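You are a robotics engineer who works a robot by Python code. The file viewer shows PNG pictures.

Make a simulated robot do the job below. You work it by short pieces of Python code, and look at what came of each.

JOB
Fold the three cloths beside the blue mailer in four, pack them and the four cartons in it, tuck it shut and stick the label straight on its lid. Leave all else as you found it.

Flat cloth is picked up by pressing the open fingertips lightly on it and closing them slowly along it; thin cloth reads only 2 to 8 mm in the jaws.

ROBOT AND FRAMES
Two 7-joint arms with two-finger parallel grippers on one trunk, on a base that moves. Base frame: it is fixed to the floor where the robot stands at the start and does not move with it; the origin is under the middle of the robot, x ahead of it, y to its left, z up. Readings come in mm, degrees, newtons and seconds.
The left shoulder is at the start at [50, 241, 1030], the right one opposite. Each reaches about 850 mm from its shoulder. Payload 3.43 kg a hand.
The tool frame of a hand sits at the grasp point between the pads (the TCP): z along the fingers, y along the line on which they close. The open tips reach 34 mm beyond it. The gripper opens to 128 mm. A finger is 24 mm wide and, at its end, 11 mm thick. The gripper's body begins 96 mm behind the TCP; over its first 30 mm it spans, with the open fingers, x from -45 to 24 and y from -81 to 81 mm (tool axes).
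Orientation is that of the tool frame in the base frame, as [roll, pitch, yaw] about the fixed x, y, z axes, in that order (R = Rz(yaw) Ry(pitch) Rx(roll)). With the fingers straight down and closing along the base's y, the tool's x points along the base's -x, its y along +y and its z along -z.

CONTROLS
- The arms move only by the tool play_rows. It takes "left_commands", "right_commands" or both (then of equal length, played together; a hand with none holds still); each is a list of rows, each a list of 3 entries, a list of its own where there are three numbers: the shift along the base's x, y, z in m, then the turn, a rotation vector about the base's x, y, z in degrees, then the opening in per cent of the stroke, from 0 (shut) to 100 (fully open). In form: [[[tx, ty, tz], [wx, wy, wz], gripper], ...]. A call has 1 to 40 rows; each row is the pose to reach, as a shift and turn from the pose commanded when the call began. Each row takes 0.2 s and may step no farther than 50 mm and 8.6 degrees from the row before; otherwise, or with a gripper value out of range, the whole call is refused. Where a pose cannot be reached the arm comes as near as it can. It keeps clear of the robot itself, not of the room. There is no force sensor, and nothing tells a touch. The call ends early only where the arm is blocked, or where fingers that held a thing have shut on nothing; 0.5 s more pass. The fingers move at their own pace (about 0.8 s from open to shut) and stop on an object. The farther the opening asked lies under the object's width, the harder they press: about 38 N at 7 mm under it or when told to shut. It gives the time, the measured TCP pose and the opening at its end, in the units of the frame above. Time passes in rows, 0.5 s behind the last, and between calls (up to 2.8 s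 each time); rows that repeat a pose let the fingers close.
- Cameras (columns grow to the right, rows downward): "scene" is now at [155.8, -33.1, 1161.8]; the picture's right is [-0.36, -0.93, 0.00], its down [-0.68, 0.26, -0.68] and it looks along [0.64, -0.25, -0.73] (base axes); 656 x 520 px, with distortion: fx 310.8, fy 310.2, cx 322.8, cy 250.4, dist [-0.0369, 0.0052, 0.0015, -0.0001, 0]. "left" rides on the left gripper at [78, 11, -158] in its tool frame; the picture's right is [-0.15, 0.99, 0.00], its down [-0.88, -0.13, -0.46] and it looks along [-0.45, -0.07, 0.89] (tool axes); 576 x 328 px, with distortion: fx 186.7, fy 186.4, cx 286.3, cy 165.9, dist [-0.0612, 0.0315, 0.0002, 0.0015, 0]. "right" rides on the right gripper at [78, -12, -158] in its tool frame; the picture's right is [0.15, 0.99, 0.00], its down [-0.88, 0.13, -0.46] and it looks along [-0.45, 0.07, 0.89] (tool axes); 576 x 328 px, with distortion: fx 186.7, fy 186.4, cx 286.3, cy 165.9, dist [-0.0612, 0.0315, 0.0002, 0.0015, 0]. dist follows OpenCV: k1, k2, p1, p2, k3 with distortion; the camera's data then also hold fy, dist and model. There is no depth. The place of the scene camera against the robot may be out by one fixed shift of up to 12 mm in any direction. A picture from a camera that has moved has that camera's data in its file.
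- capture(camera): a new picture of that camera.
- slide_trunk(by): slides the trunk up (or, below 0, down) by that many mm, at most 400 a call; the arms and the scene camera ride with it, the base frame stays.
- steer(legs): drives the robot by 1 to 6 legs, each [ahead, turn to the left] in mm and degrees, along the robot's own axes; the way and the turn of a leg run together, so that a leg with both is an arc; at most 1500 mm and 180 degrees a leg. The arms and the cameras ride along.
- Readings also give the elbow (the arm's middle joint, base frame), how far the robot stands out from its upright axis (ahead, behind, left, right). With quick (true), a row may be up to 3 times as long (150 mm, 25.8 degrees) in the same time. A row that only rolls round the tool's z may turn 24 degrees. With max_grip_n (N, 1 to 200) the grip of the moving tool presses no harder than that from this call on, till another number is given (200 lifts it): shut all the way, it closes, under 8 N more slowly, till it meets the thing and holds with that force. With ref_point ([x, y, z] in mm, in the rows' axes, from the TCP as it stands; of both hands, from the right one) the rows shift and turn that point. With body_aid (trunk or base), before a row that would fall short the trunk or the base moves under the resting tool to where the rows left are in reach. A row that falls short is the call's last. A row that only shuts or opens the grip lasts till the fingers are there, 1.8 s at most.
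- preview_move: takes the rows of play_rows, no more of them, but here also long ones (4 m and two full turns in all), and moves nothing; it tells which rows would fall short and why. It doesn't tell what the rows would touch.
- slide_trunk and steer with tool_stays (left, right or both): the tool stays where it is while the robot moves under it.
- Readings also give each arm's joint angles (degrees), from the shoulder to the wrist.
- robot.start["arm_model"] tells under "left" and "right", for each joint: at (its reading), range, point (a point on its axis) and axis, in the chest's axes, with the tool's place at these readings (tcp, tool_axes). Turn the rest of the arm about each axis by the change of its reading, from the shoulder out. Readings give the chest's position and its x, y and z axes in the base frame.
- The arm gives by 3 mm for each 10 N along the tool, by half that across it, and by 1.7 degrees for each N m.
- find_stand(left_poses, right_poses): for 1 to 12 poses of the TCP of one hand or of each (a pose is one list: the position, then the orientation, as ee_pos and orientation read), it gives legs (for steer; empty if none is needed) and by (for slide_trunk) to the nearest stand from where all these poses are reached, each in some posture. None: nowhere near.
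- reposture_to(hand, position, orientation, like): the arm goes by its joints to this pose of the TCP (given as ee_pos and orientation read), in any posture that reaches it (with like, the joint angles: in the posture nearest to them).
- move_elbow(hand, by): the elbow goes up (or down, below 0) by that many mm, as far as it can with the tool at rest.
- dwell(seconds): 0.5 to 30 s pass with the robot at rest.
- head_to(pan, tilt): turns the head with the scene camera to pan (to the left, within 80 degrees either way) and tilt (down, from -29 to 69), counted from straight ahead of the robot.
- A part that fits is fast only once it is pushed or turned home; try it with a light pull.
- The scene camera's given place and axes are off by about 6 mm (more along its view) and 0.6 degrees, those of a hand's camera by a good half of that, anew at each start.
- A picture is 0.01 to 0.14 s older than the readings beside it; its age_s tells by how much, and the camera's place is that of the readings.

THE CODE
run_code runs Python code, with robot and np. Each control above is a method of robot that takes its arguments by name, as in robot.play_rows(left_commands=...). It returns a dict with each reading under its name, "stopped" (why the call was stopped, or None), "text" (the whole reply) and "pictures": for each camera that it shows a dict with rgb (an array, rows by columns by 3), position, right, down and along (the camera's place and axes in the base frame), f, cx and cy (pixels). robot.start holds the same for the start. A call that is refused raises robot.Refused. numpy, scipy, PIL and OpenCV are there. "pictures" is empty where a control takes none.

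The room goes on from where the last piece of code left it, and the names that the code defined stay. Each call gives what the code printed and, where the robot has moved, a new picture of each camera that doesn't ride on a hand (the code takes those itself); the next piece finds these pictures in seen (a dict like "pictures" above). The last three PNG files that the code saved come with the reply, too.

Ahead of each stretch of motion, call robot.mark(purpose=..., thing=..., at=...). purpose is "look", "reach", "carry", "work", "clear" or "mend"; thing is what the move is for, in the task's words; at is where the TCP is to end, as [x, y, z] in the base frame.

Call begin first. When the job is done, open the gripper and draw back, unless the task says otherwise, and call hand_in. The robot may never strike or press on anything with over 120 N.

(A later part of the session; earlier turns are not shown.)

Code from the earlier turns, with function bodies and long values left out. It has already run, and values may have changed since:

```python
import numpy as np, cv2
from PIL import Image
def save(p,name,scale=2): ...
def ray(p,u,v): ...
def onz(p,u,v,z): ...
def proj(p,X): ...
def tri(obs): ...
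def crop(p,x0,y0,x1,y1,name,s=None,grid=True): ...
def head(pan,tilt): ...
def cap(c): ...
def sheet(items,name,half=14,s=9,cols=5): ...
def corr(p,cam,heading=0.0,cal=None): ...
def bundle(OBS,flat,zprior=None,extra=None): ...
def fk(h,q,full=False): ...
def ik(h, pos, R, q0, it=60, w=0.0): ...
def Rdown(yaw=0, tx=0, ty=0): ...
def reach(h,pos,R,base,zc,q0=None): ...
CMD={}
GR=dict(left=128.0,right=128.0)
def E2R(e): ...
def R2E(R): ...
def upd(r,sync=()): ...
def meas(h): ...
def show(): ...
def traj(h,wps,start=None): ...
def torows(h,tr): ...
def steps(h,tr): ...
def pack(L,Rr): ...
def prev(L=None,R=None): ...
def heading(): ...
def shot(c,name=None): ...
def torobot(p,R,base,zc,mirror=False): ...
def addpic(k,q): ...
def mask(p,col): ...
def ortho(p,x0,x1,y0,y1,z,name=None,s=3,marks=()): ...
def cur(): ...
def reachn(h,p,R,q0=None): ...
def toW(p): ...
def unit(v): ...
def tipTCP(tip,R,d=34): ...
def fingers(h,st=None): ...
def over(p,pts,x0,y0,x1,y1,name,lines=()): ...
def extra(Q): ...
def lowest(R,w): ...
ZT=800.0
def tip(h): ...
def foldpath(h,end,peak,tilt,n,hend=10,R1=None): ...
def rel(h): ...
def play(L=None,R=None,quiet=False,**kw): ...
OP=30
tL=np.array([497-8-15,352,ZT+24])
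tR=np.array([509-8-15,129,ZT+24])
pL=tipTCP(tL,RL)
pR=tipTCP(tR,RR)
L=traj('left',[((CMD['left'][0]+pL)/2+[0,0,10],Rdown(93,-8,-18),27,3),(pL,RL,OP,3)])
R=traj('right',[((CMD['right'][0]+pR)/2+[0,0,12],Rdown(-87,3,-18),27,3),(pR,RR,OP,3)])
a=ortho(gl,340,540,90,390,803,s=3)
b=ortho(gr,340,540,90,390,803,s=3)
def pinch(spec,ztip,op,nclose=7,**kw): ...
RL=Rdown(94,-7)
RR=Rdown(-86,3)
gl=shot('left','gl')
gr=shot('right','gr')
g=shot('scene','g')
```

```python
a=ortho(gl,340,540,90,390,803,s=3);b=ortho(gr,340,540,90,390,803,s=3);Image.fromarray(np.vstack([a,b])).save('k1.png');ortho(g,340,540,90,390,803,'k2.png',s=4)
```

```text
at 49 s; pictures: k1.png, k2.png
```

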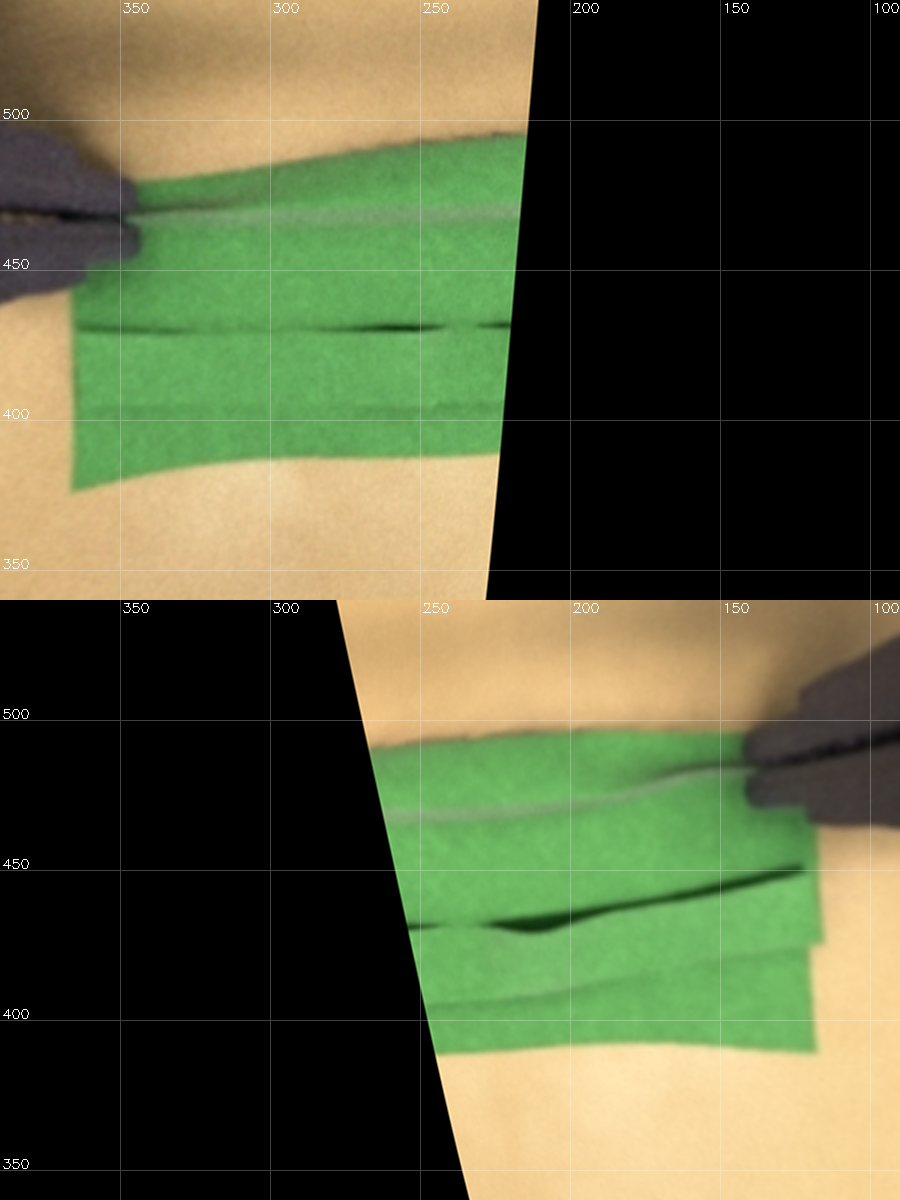

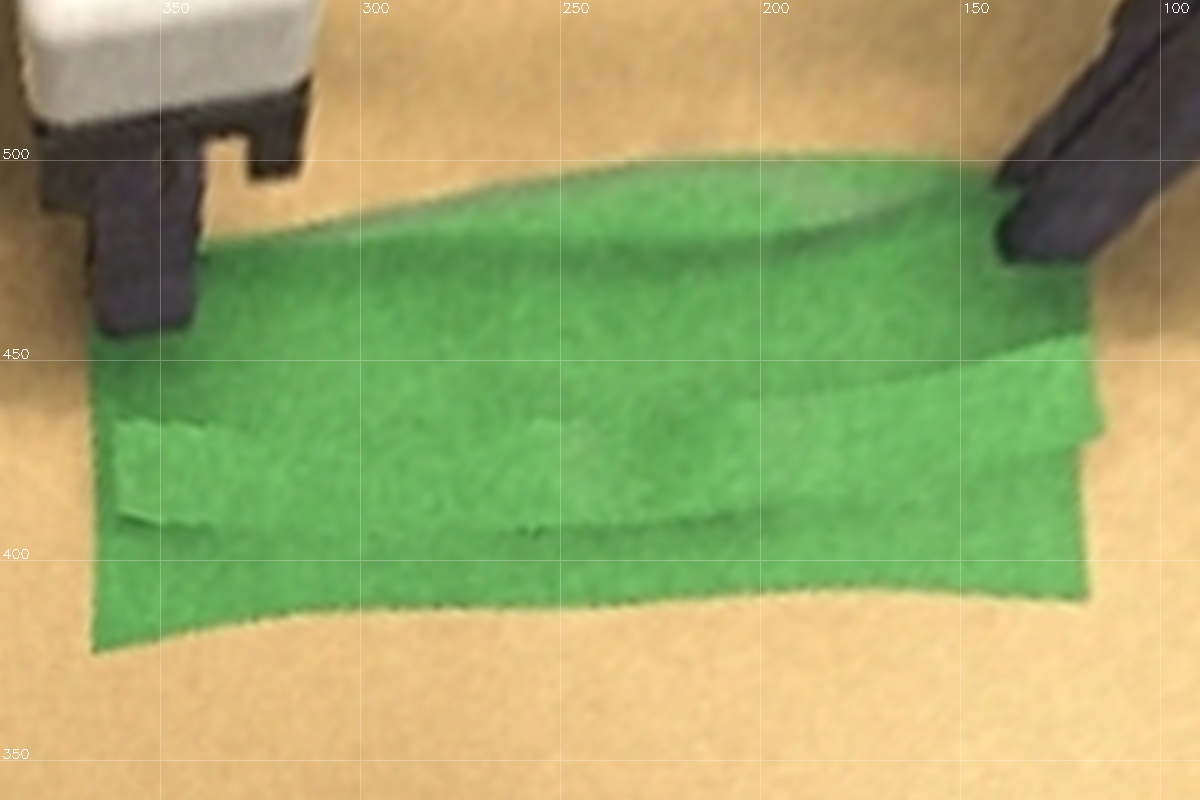

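```python
def relw(h,pts): 
    p=CMD[h][0]; return traj(h,[(p+np.array(d[0],float),None,d[1],d[2]) for d in pts])
pts=[((-12,-1,40),None,3),((-35,-2,125),None,4)]
robot.mark(purpose='mend',thing='the green cloth',at=(CMD['left'][0]+[-35,-2,125]).round().tolist())
play(relw('left',pts),relw('right',pts))
gl=shot('left','gl'); gr=shot('right','gr'); g=shot('scene','g')
save(gl,'k1.png');save(gr,'k2.png');crop(g,260,160,520,380,'k3.png')
```

```text
NOTE ["left joints allow a turn about the tool's z of: [170.0, -210.0]", "right joints allow a turn about the tool's z of: [220.0, -120.0]"]
left pos [432.1 357.2 960.3] err [0.1 0.1 0.4] ang 0.4 w 2.9 q [110, 5, -102, 88, -68, 74, -6] elb [361.0, 674.0, 1236.0]
right pos [448.3 127.1 959.2] err [ 0.3  0.9 -0. ] ang 0.3 w 1.9 q [105, 62, -97, 107, -80, 92, -49] elb [221.0, -80.0, 1174.0]
t 51.0 chest [16.2, 426.9, 1134.6] base [15.6, 426.8, -0.2] stopped None
at 51 s; pictures: scene, k1.png, k2.png, k3.png
```

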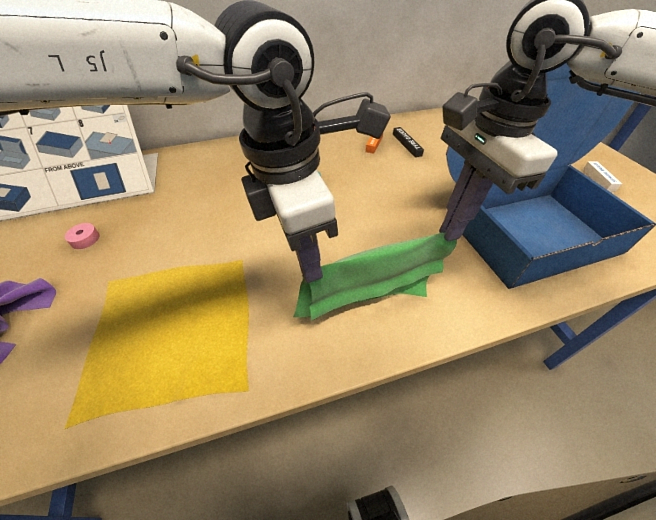

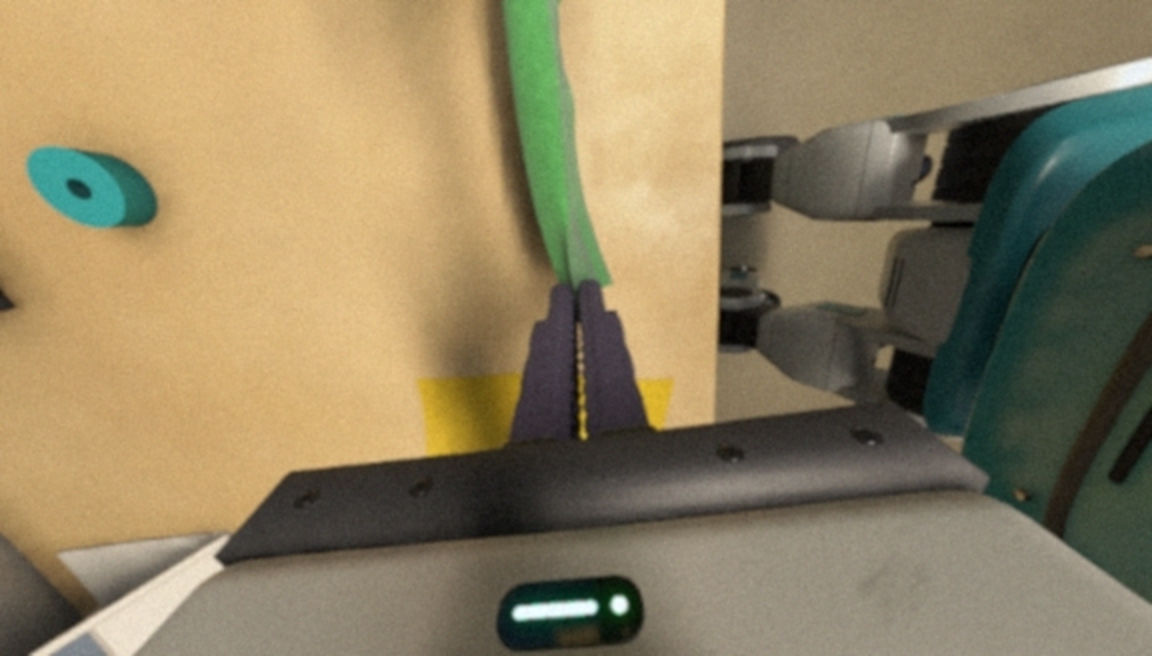

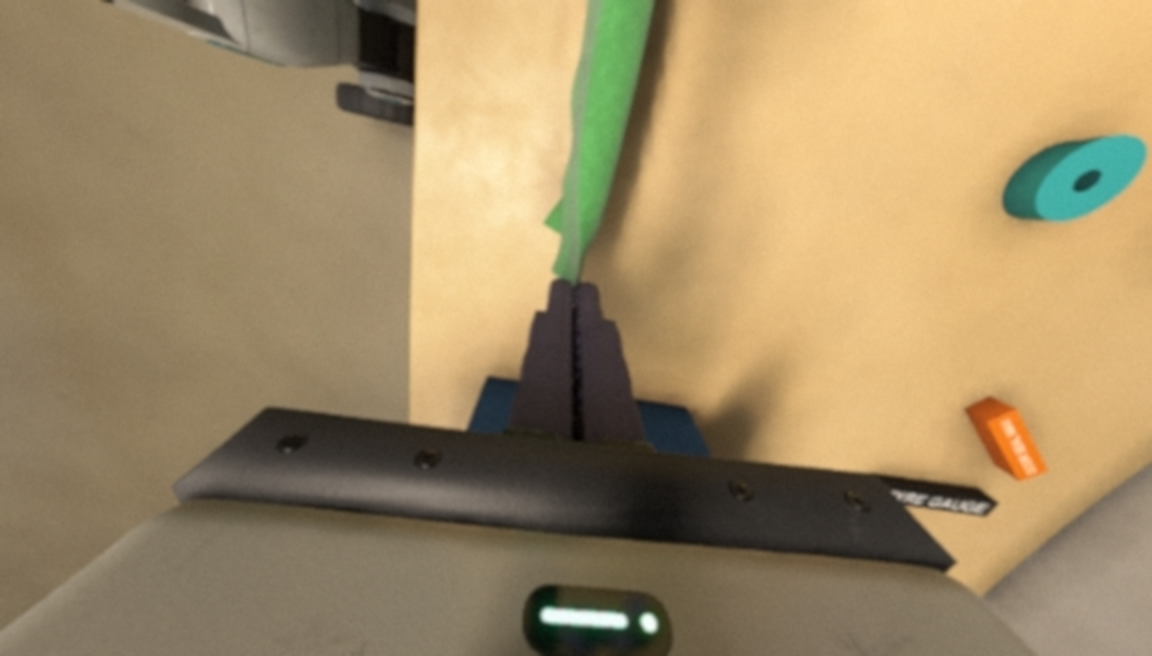

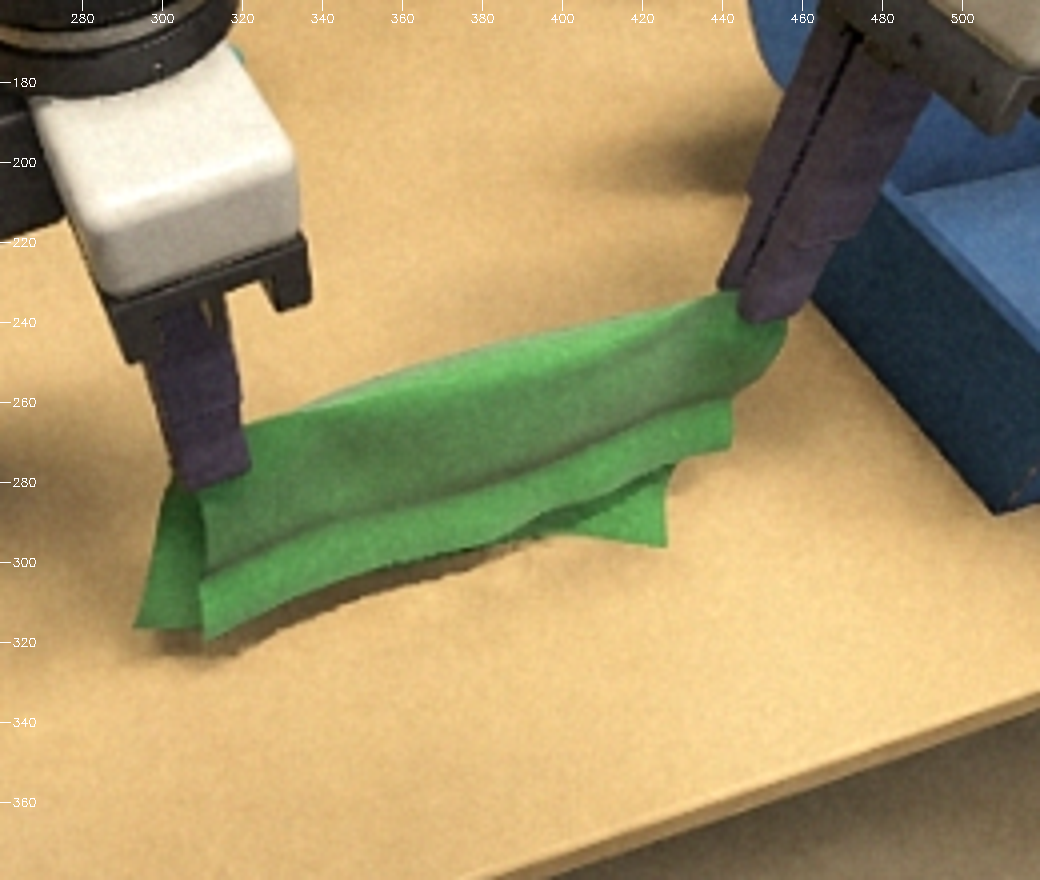

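```python
def along(h,pts,u):
    """pts: (distance along u, tip height, rows[, R])"""
    t0=tip(h);R=CMD[h][1];w=[]
    for q in pts:
        R=q[3] if len(q)>3 else R
        w.append((tipTCP([*(t0[:2]+u[:2]*q[0]),ZT+q[1]],R),R,None,q[2]))
    return traj(h,w)
ux=np.array([np.cos(np.radians(4)),np.sin(np.radians(4)),0])
pts=[(22,108,2),(55,75,3),(98,30,3),(126,9,3)]
L=along('left',pts,ux);R=along('right',pts,ux)
robot.mark(purpose='mend',thing='the green cloth',at=L[-1][0].round().tolist())
play(L,R)
gl=shot('left','gl'); gr=shot('right','gr'); g=shot('scene','g')
a=ortho(gl,430,630,100,400,803,s=3);b=ortho(gr,430,630,100,400,803,s=3);Image.fromarray(np.vstack([a,b])).save('k1.png');crop(g,260,190,460,340,'k2.png')
```

```text
NOTE ["left joints allow a turn about the tool's z of: [140.0, -210.0]", "right joints allow a turn about the tool's z of: [240.0, -100.0]"]
left pos [556.6 365.5 842.5] err [-1.1 -0.4 -0.2] ang 0.3 w 2.9 q [92, -4, -108, 53, -74, 71, -31] elb [375.0, 625.0, 1139.0]
right pos [573.1 136.  843.1] err [-0.6  1.   0.1] ang 0.4 w 1.9 q [91, 42, -102, 72, -84, 78, -64] elb [309.0, -7.0, 1132.0]
t 53.7 chest [15.8, 426.8, 1133.8] base [15.6, 426.8, -0.2] stopped None
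at 54 s; pictures: scene, k1.png, k2.png
```

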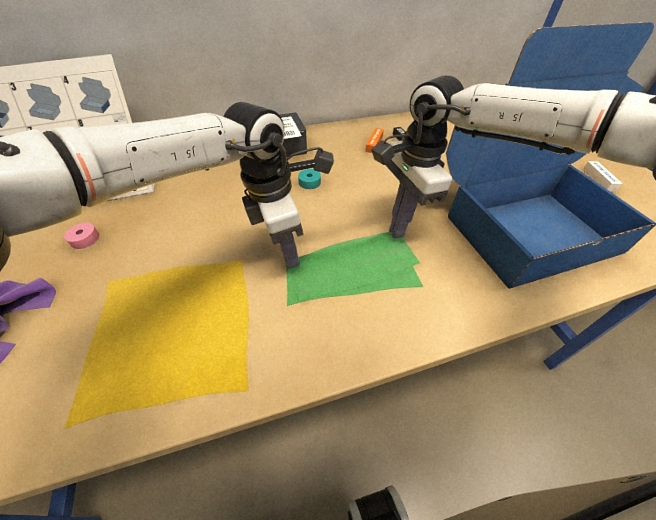

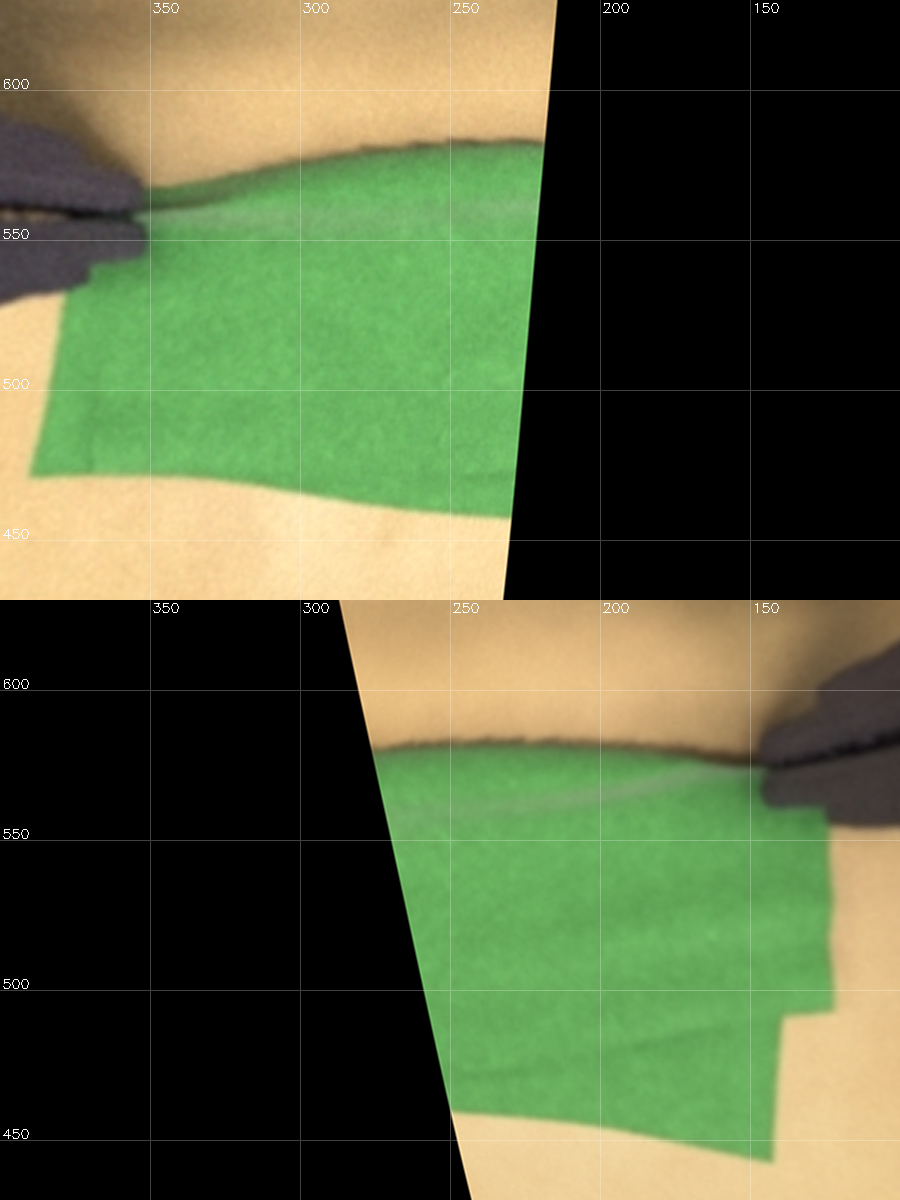

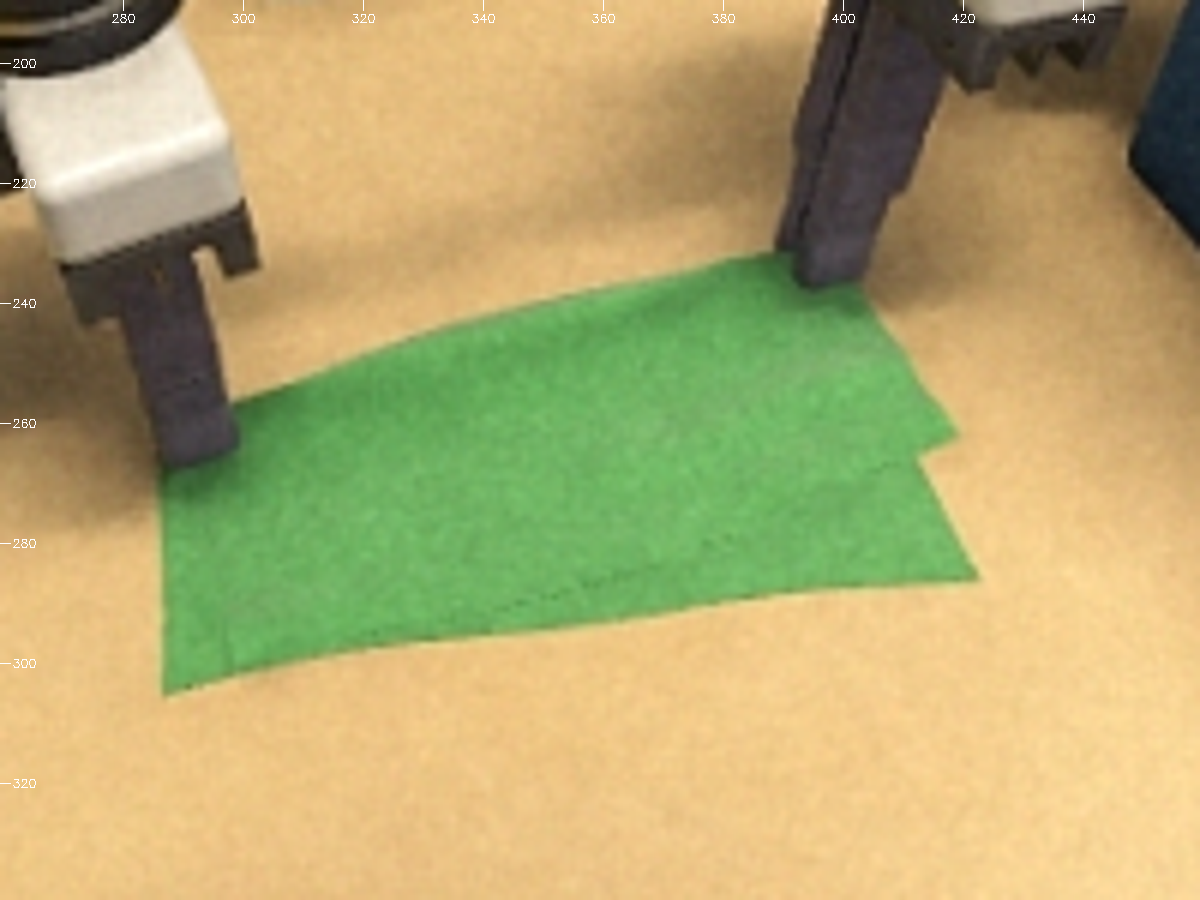

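```python
def unpinch(spec,ztip,op,nopen=6,up=25,**kw):
    """spec: {hand: outward direction}; press lightly, open with the inner finger at rest, rise"""
    T={}
    for h,u in spec.items():
        p=CMD[h][0].copy();R=CMD[h][1];p[2]=ztip-lowest(R,0)
        o=op[h] if isinstance(op,dict) else op
        p1=p+np.array(u)*o/2
        tr=traj(h,[(p,R,0,2)])
        for k in range(1,nopen+1): tr.append((p+(p1-p)*max(0,(k-1))/nopen,R,2+(o-2)*k/nopen))
        tr+=[(p1,R,o),(p1,R,o),(p1+[0,0,up*0.4],R,o),(p1+[0,0,up],R,o)]
        T[h]=tr
    return play(T.get('left'),T.get('right'),**kw)
unpinch({'left':ux,'right':ux},800.2,30)
gl=shot('left','gl'); gr=shot('right','gr'); g=shot('scene','g')
a=ortho(gl,430,630,100,400,802,s=3);b=ortho(gr,430,630,100,400,802,s=3);Image.fromarray(np.vstack([a,b])).save('k1.png');crop(g,260,190,460,340,'k2.png')
```

```text
NOTE ["left joints allow a turn about the tool's z of: [130.0, -210.0]", "right joints allow a turn about the tool's z of: [240.0, -100.0]"]
left pos [571.7 367.1 860.4] err [-1.   0.1  0. ] ang 0.3 w 29.8 q [93, -6, -106, 48, -72, 74, -35] elb [373.0, 617.0, 1143.0]
right pos [588.2 136.4 859.7] err [-0.5  0.3 -0.1] ang 0.4 w 29.8 q [91, 39, -100, 68, -82, 80, -67] elb [316.0, 3.0, 1136.0]
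t 57.0 chest [15.8, 426.9, 1133.7] base [15.6, 426.8, -0.2] stopped None
at 57 s; pictures: scene, k1.png, k2.png
```

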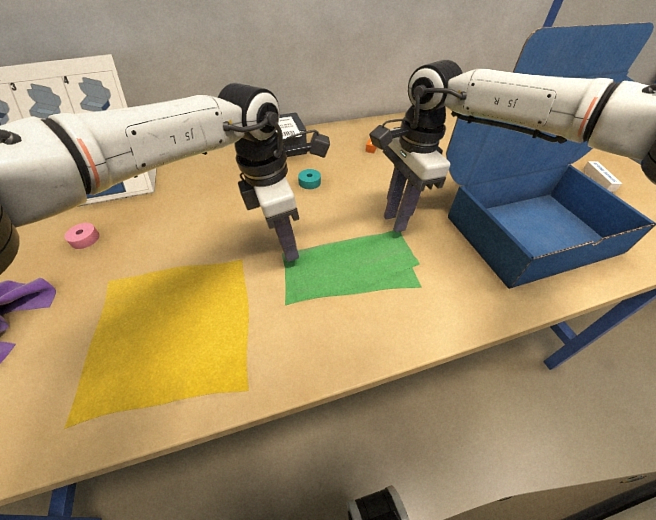

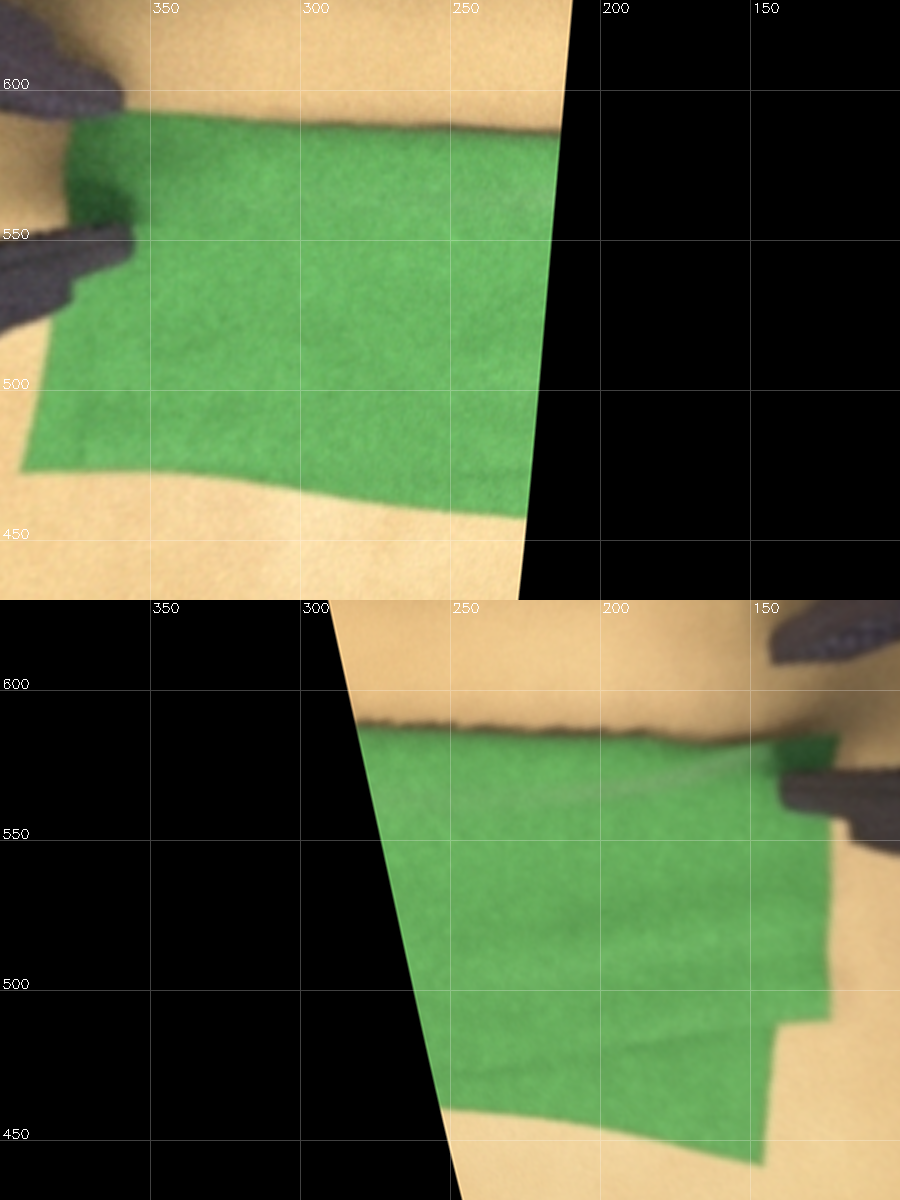

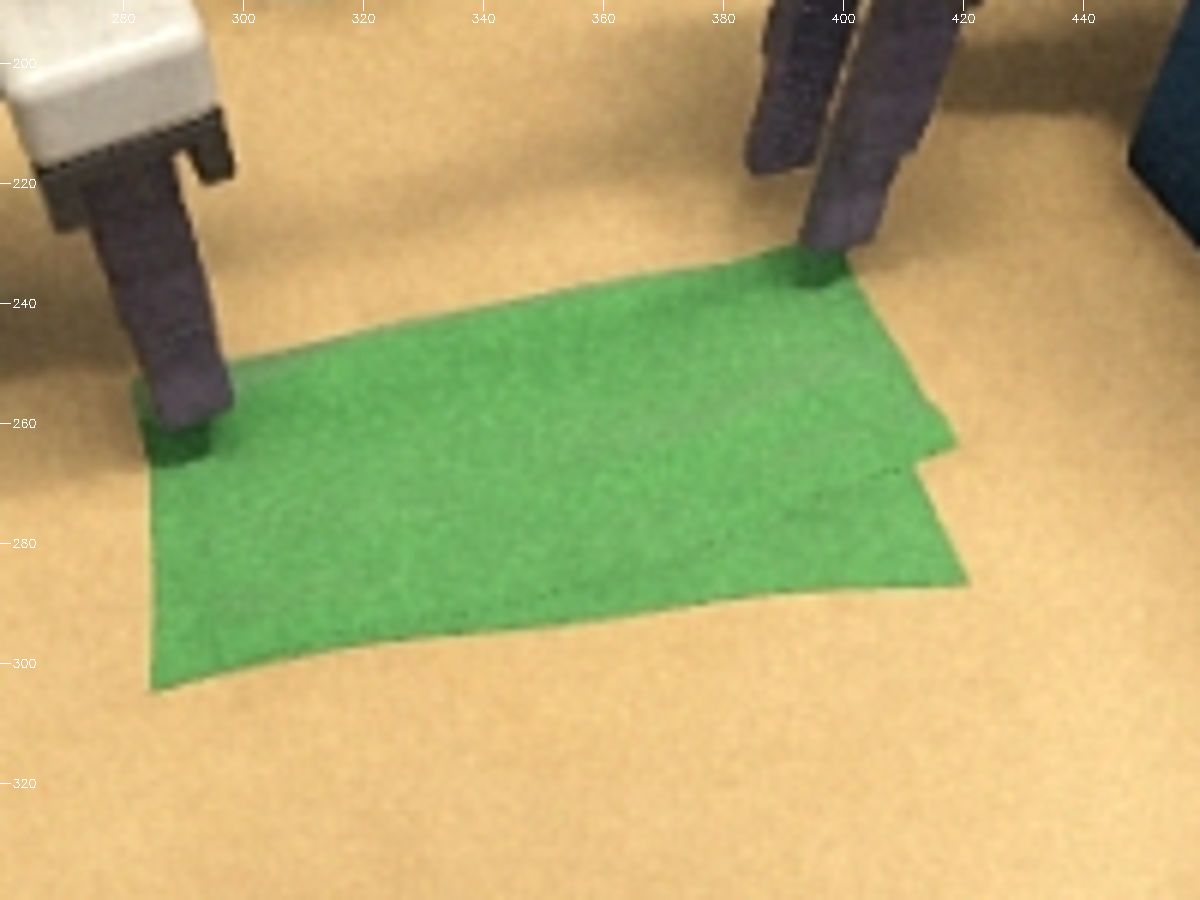

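```python
def play(L=None,R=None,quiet=False,**kw):
    trs,n=pack(L,R)
    for h,t in trs.items():
        s=steps(h,t); assert kw.get('quick') or (s[0]<=50 and s[1]<=8.6),(h,s)
    chk=kw.pop('check',True)
    for i in range(0,n,40):
        rows={h+'_commands':torows(h,t[i:i+40]) for h,t in trs.items()}
        if chk and 'body_aid' not in kw:
            pv=robot.preview_move(**rows)['text']
            assert pv.startswith('every row is in reach'),pv
        r=robot.play_rows(**rows,**kw)
        upd(r)
        for h,t in trs.items(): e=t[i:i+40][-1];CMD[h]=(e[0],e[1]);GR[h]=e[2]
        extra_=[l for l in r['text'].split('\n') if not l.startswith(('time_s','left_','right_','left joints','right joints','trunk travel','robot x','stands out','chest','head pan'))]
        if extra_: print('NOTE',extra_)
        if r['stopped']:
            print('STOPPED',r['stopped']); upd(r,sync=list(trs)); break
    if not quiet: show()
    return r
def look3():
    global gl,gr,g
    gl=shot('left','gl'); gr=shot('right','gr'); g=shot('scene','g')
def enh(a):
    a=a.astype(np.float32); b=cv2.GaussianBlur(a,(0,0),12); return np.clip(b+(cv2.GaussianBlur(a,(0,0),1.5)-b)*2.5,0,255).astype(np.uint8)
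RL=Rdown(83,-2); RR=Rdown(-97,4)
tL=np.array([493,387,ZT+22]); tR=np.array([462,156,ZT+22])
robot.mark(purpose='mend',thing='the green cloth',at=tipTCP(tL,RL).round().tolist())
play(traj('left',[(tipTCP(tL,RL),RL,27,4)]),traj('right',[(tipTCP(tR,RR),RR,27,4)]))
look3()
a=enh(ortho(gl,440,560,320,420,802,s=6));b=enh(ortho(gr,420,540,100,200,802,s=6));Image.fromarray(np.hstack([a,b])).save('k1.png');crop(g,260,190,460,340,'k2.png')
```

```text
left pos [492.9 388.3 856.2] err [-0.1  0.1  0.2] ang 0.2 w 26.9 q [98, 2, -110, 76, -76, 72, -27] elb [375.0, 660.0, 1174.0]
right pos [461.9 154.1 856.1] err [-0.1  0.5  0.2] ang 0.3 w 26.9 q [95, 57, -104, 105, -87, 77, -36] elb [247.0, -66.0, 1145.0]
t 58.3 chest [16.0, 426.8, 1134.7] base [15.7, 426.8, -0.2] stopped None
at 58 s; pictures: scene, k1.png, k2.png
```

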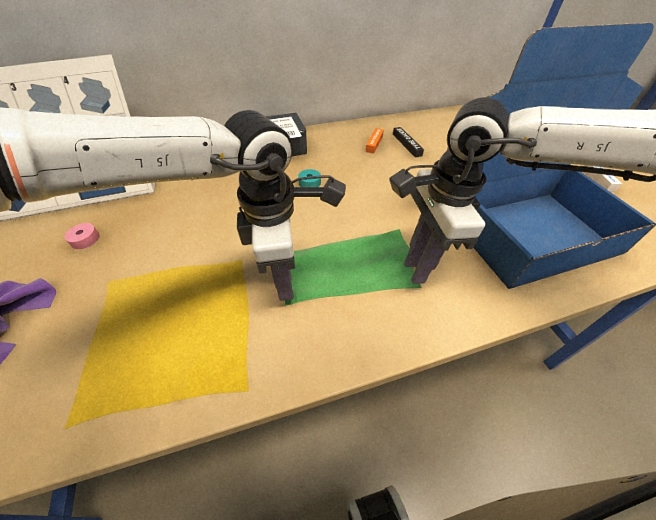

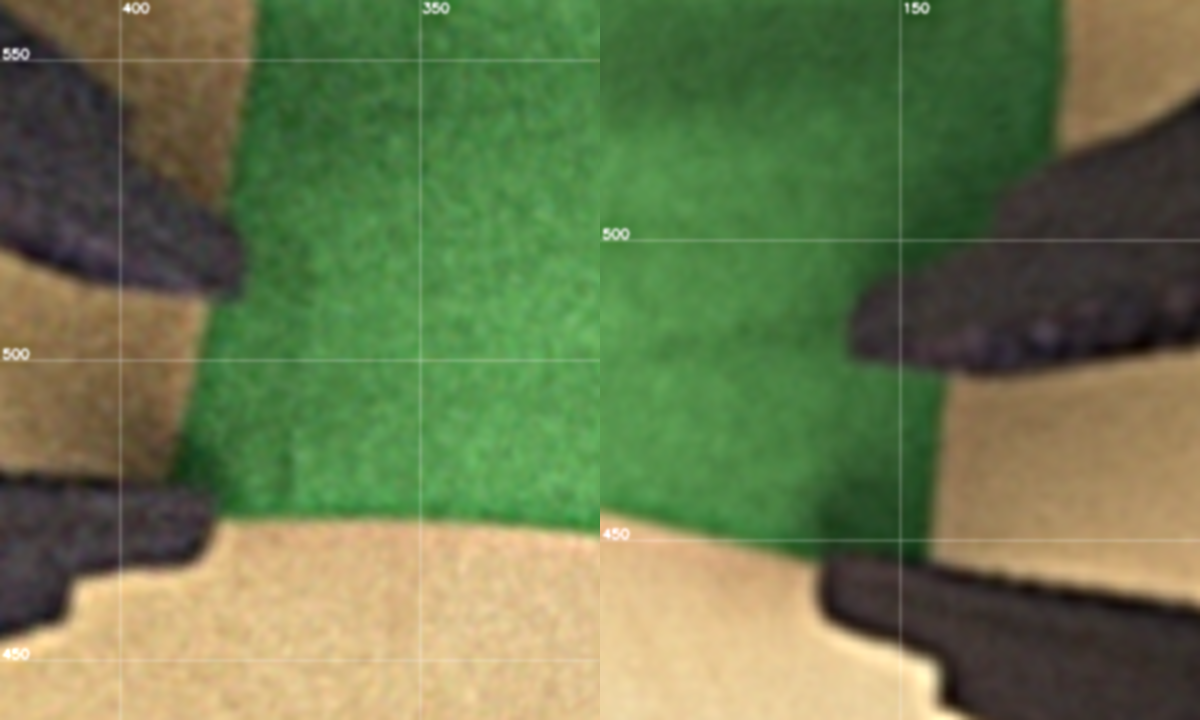

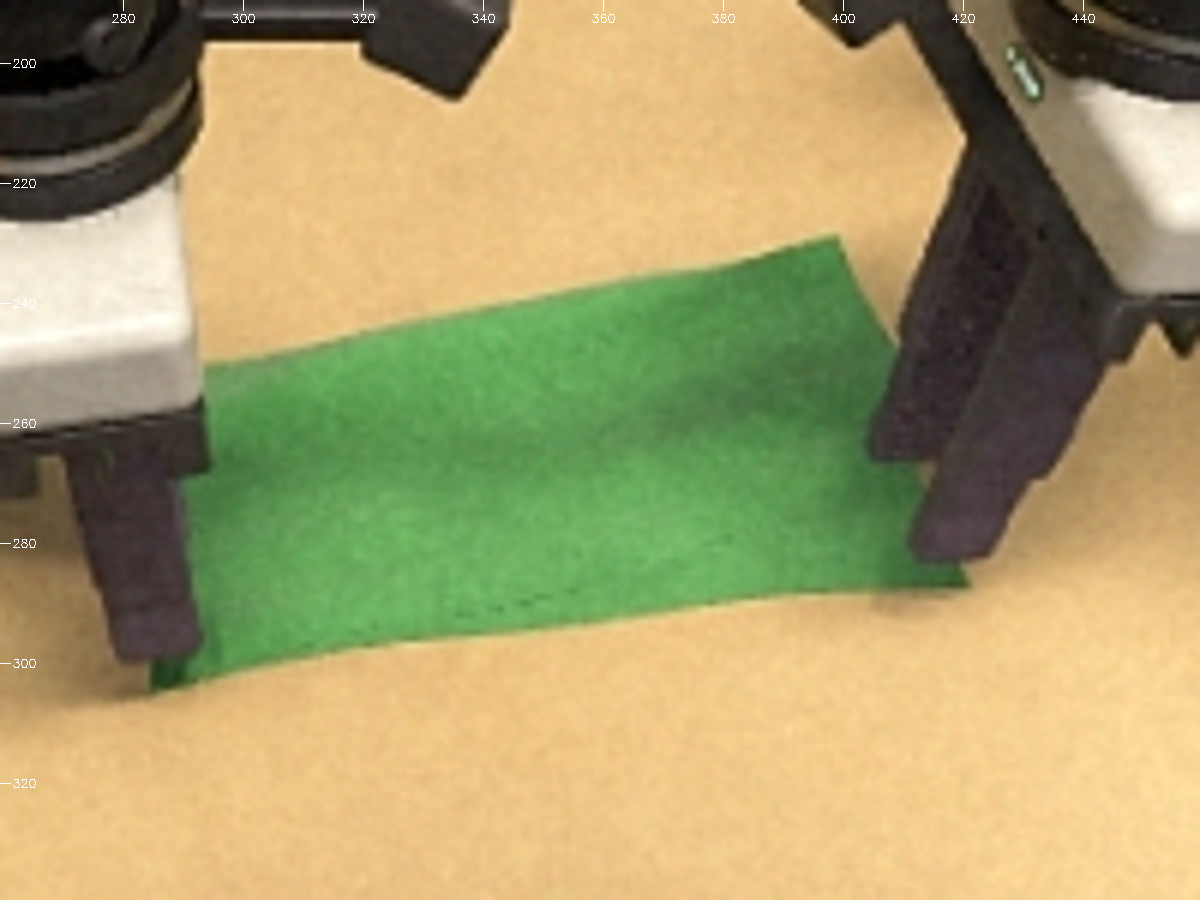

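```python
RL=Rdown(83,0); RR=Rdown(-97,3)
pinch({'left':((491.5,385),RL),'right':((463,156),RR)},798.8,24,nclose=6)
look3()
a=enh(ortho(gl,440,560,320,420,802,s=6));b=enh(ortho(gr,420,540,100,200,802,s=6));Image.fromarray(np.hstack([a,b])).save('k1.png');crop(g,260,190,460,340,'k2.png')
```

```text
left pos [490.8 384.5 834.7] err [-0.7 -0.5  1.9] ang 0.2 w 0.0 q [96, 0, -112, 73, -77, 72, -27] elb [376.0, 646.0, 1162.0]
right pos [463.2 155.4 835.4] err [0.2 1.2 1.9] ang 0.3 w 0.0 q [92, 56, -105, 104, -90, 75, -35] elb [253.0, -61.0, 1137.0]
t 63.3 chest [15.4, 427.0, 1134.7] base [15.7, 426.8, -0.2] stopped None
at 63 s; pictures: scene, k1.png, k2.png
```

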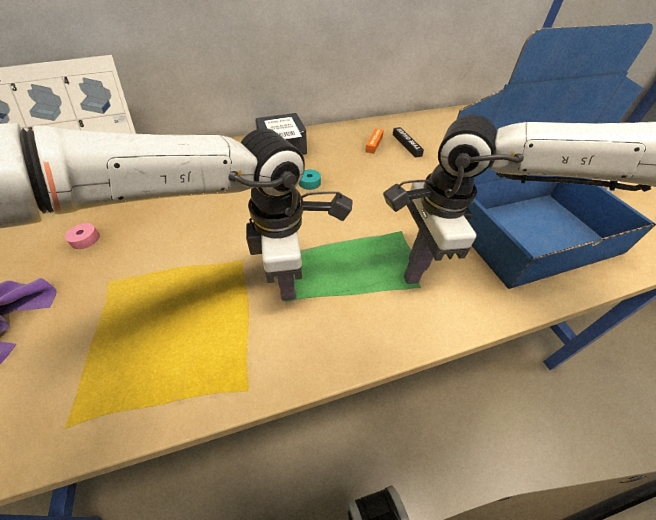

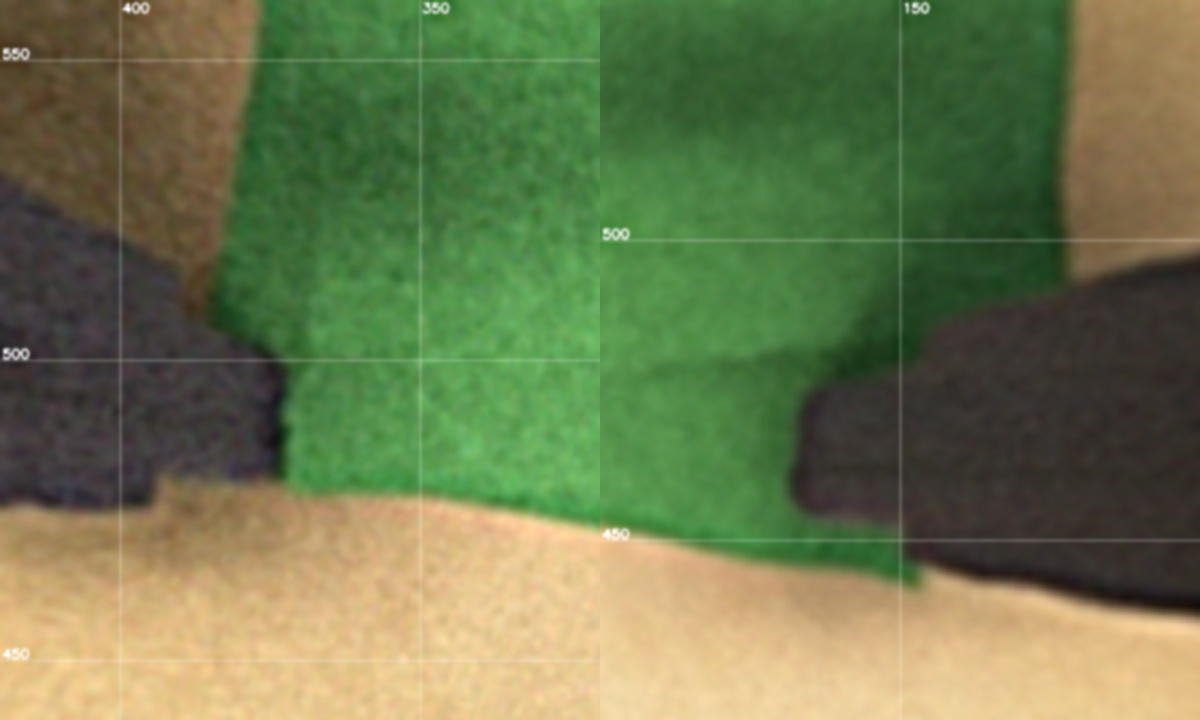

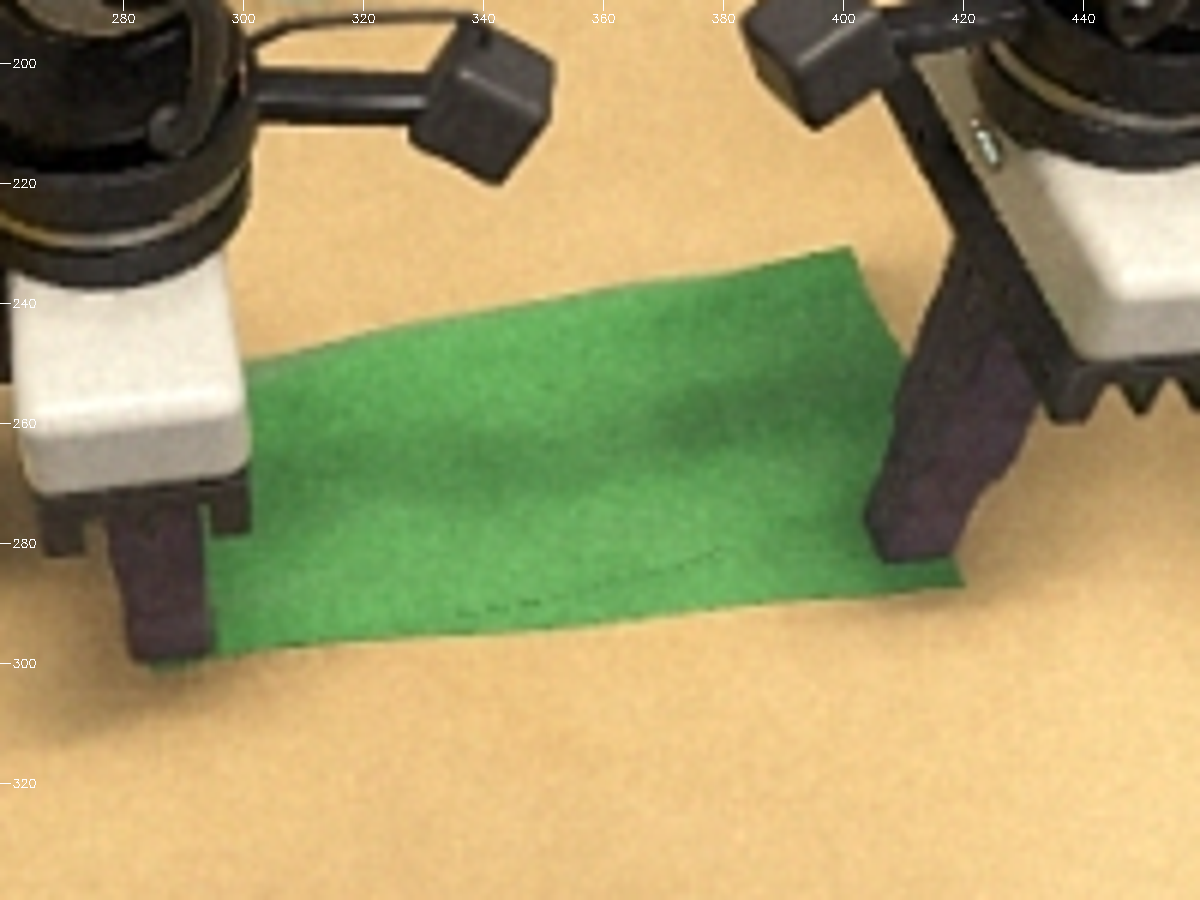

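```python
RR=Rdown(-90,0)
tR=np.array([514,121,ZT+22])
robot.mark(purpose='mend',thing='the green cloth',at=tipTCP(tR,RR).round().tolist())
pl_=CMD['left'][0]; pr_=CMD['right'][0]
play(traj('left',[(pl_+[0,2,12],None,0,2),(pl_+[0,10,35],None,0,3)]),traj('right',[(pr_+[2,-1,14],None,10,2),(tipTCP(tR,RR),RR,42,3)]))
look3()
enh_=enh(ortho(gr,420,600,90,260,802,s=6));Image.fromarray(enh_).save('k1.png');Image.fromarray(enh(ortho(gl,420,620,240,420,802,s=5))).save('k2.png')
```

```text
left pos [490.6 394.8 868.4] err [-0.9 -0.2  0.6] ang 0.2 w 0.0 q [100, 2, -110, 76, -75, 74, -27] elb [374.0, 660.0, 1182.0]
right pos [513.8 122.  856.1] err [-0.2  1.   0.1] ang 0.2 w 42.0 q [94, 52, -103, 91, -88, 80, -51] elb [271.0, -46.0, 1144.0]
t 64.8 chest [15.9, 426.8, 1134.7] base [15.6, 426.8, -0.2] stopped None
at 65 s; pictures: scene, k1.png, k2.png
```

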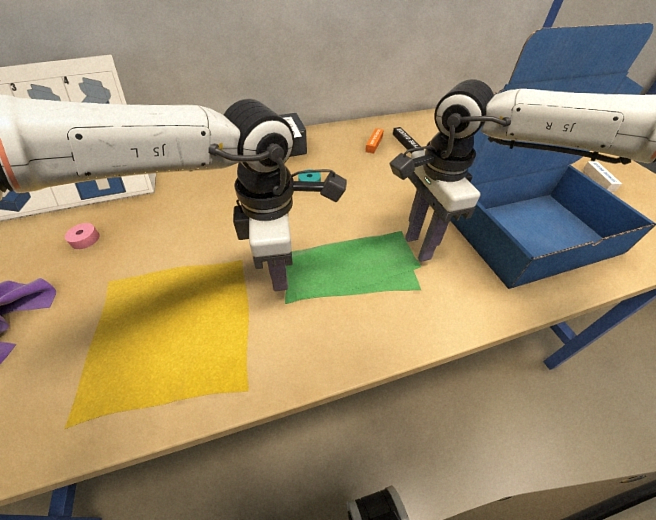

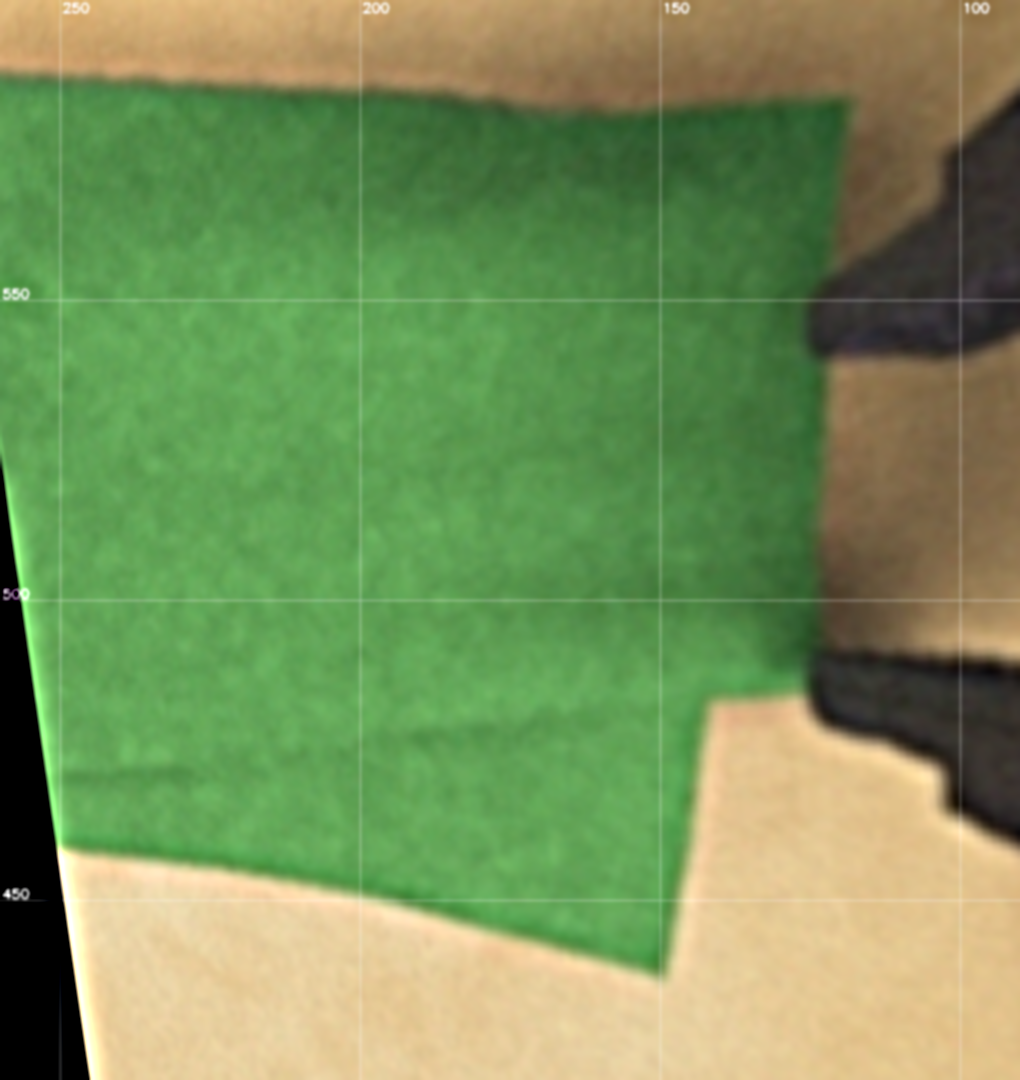

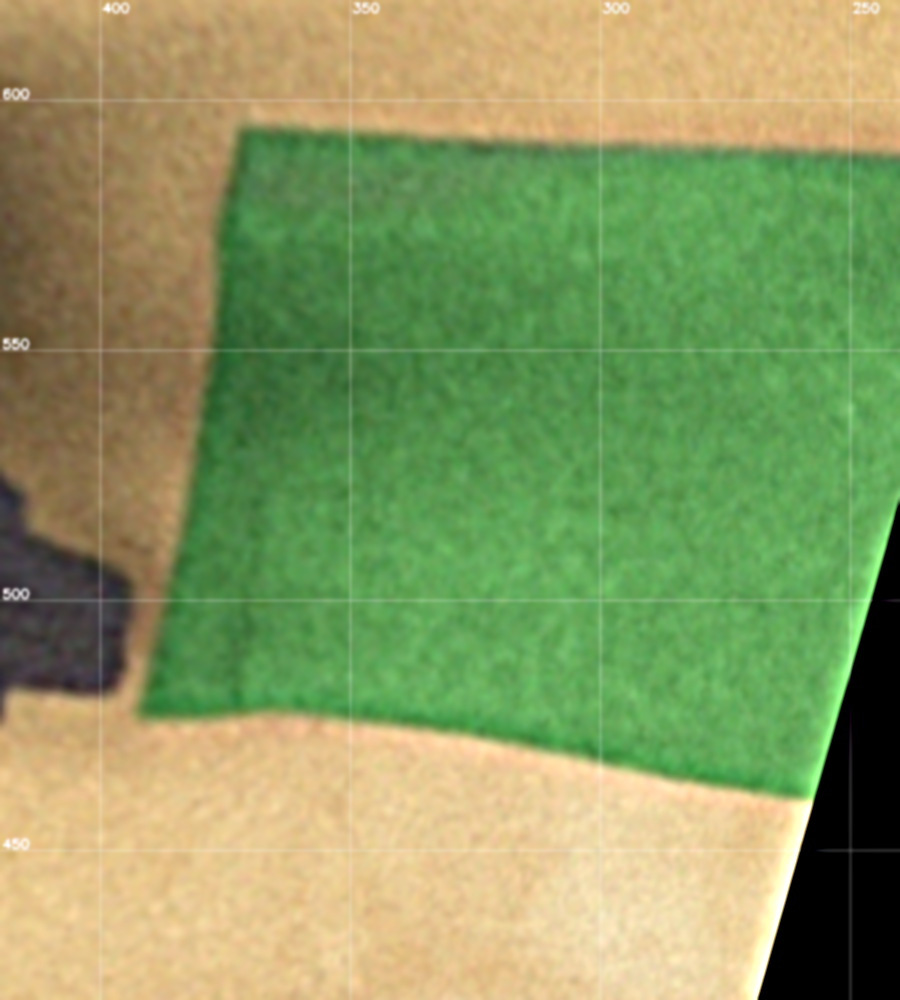

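```python
def pinch(spec,ztip,op,nclose=7,**kw):
    """spec: {hand:(tip xy, R[, direction of the finger that stays at rest])}"""
    T={}
    for h,s in spec.items():
        xy,R=s[:2]; u=np.array(s[2],float) if len(s)>2 else np.zeros(3)
        o=op[h] if isinstance(op,dict) else op; z=ztip[h] if isinstance(ztip,dict) else ztip
        p=tipTCP([xy[0],xy[1],0],R); p[2]=z-lowest(R,o)
        tr=traj(h,[(p+[0,0,7],R,o,2),(p,R,o,2),(p,R,o,1)])
        for k in range(1,nclose+1): tr.append((p+u*(o/2-1)*(k-1)/nclose,R,o*(1-k/nclose)))
        tr+=[(p+u*(o/2-1),R,0)]*2
        T[h]=tr
    return play(T.get('left'),T.get('right'),**kw)
RR=Rdown(-91,-2)
pinch({'right':((511,121),RR,(1,0,0))},798.8,38,nclose=8)
look3()
Image.fromarray(enh(ortho(gr,420,600,90,260,802,s=6))).save('k1.png');crop(g,260,190,460,340,'k2.png')
```

```text
left pos [490.3 394.9 868.3] err [-1.2 -0.1  0.5] ang 0.2 w 0.0 q [100, 2, -110, 76, -75, 74, -27] elb [374.0, 660.0, 1182.0]
right pos [528.4 123.1 835.7] err [-0.6  0.9  2.5] ang 0.2 w 1.7 q [93, 48, -106, 87, -89, 78, -51] elb [286.0, -33.0, 1139.0]
t 68.3 chest [15.4, 427.1, 1134.1] base [15.7, 426.8, -0.2] stopped None
at 68 s; pictures: scene, k1.png, k2.png
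```

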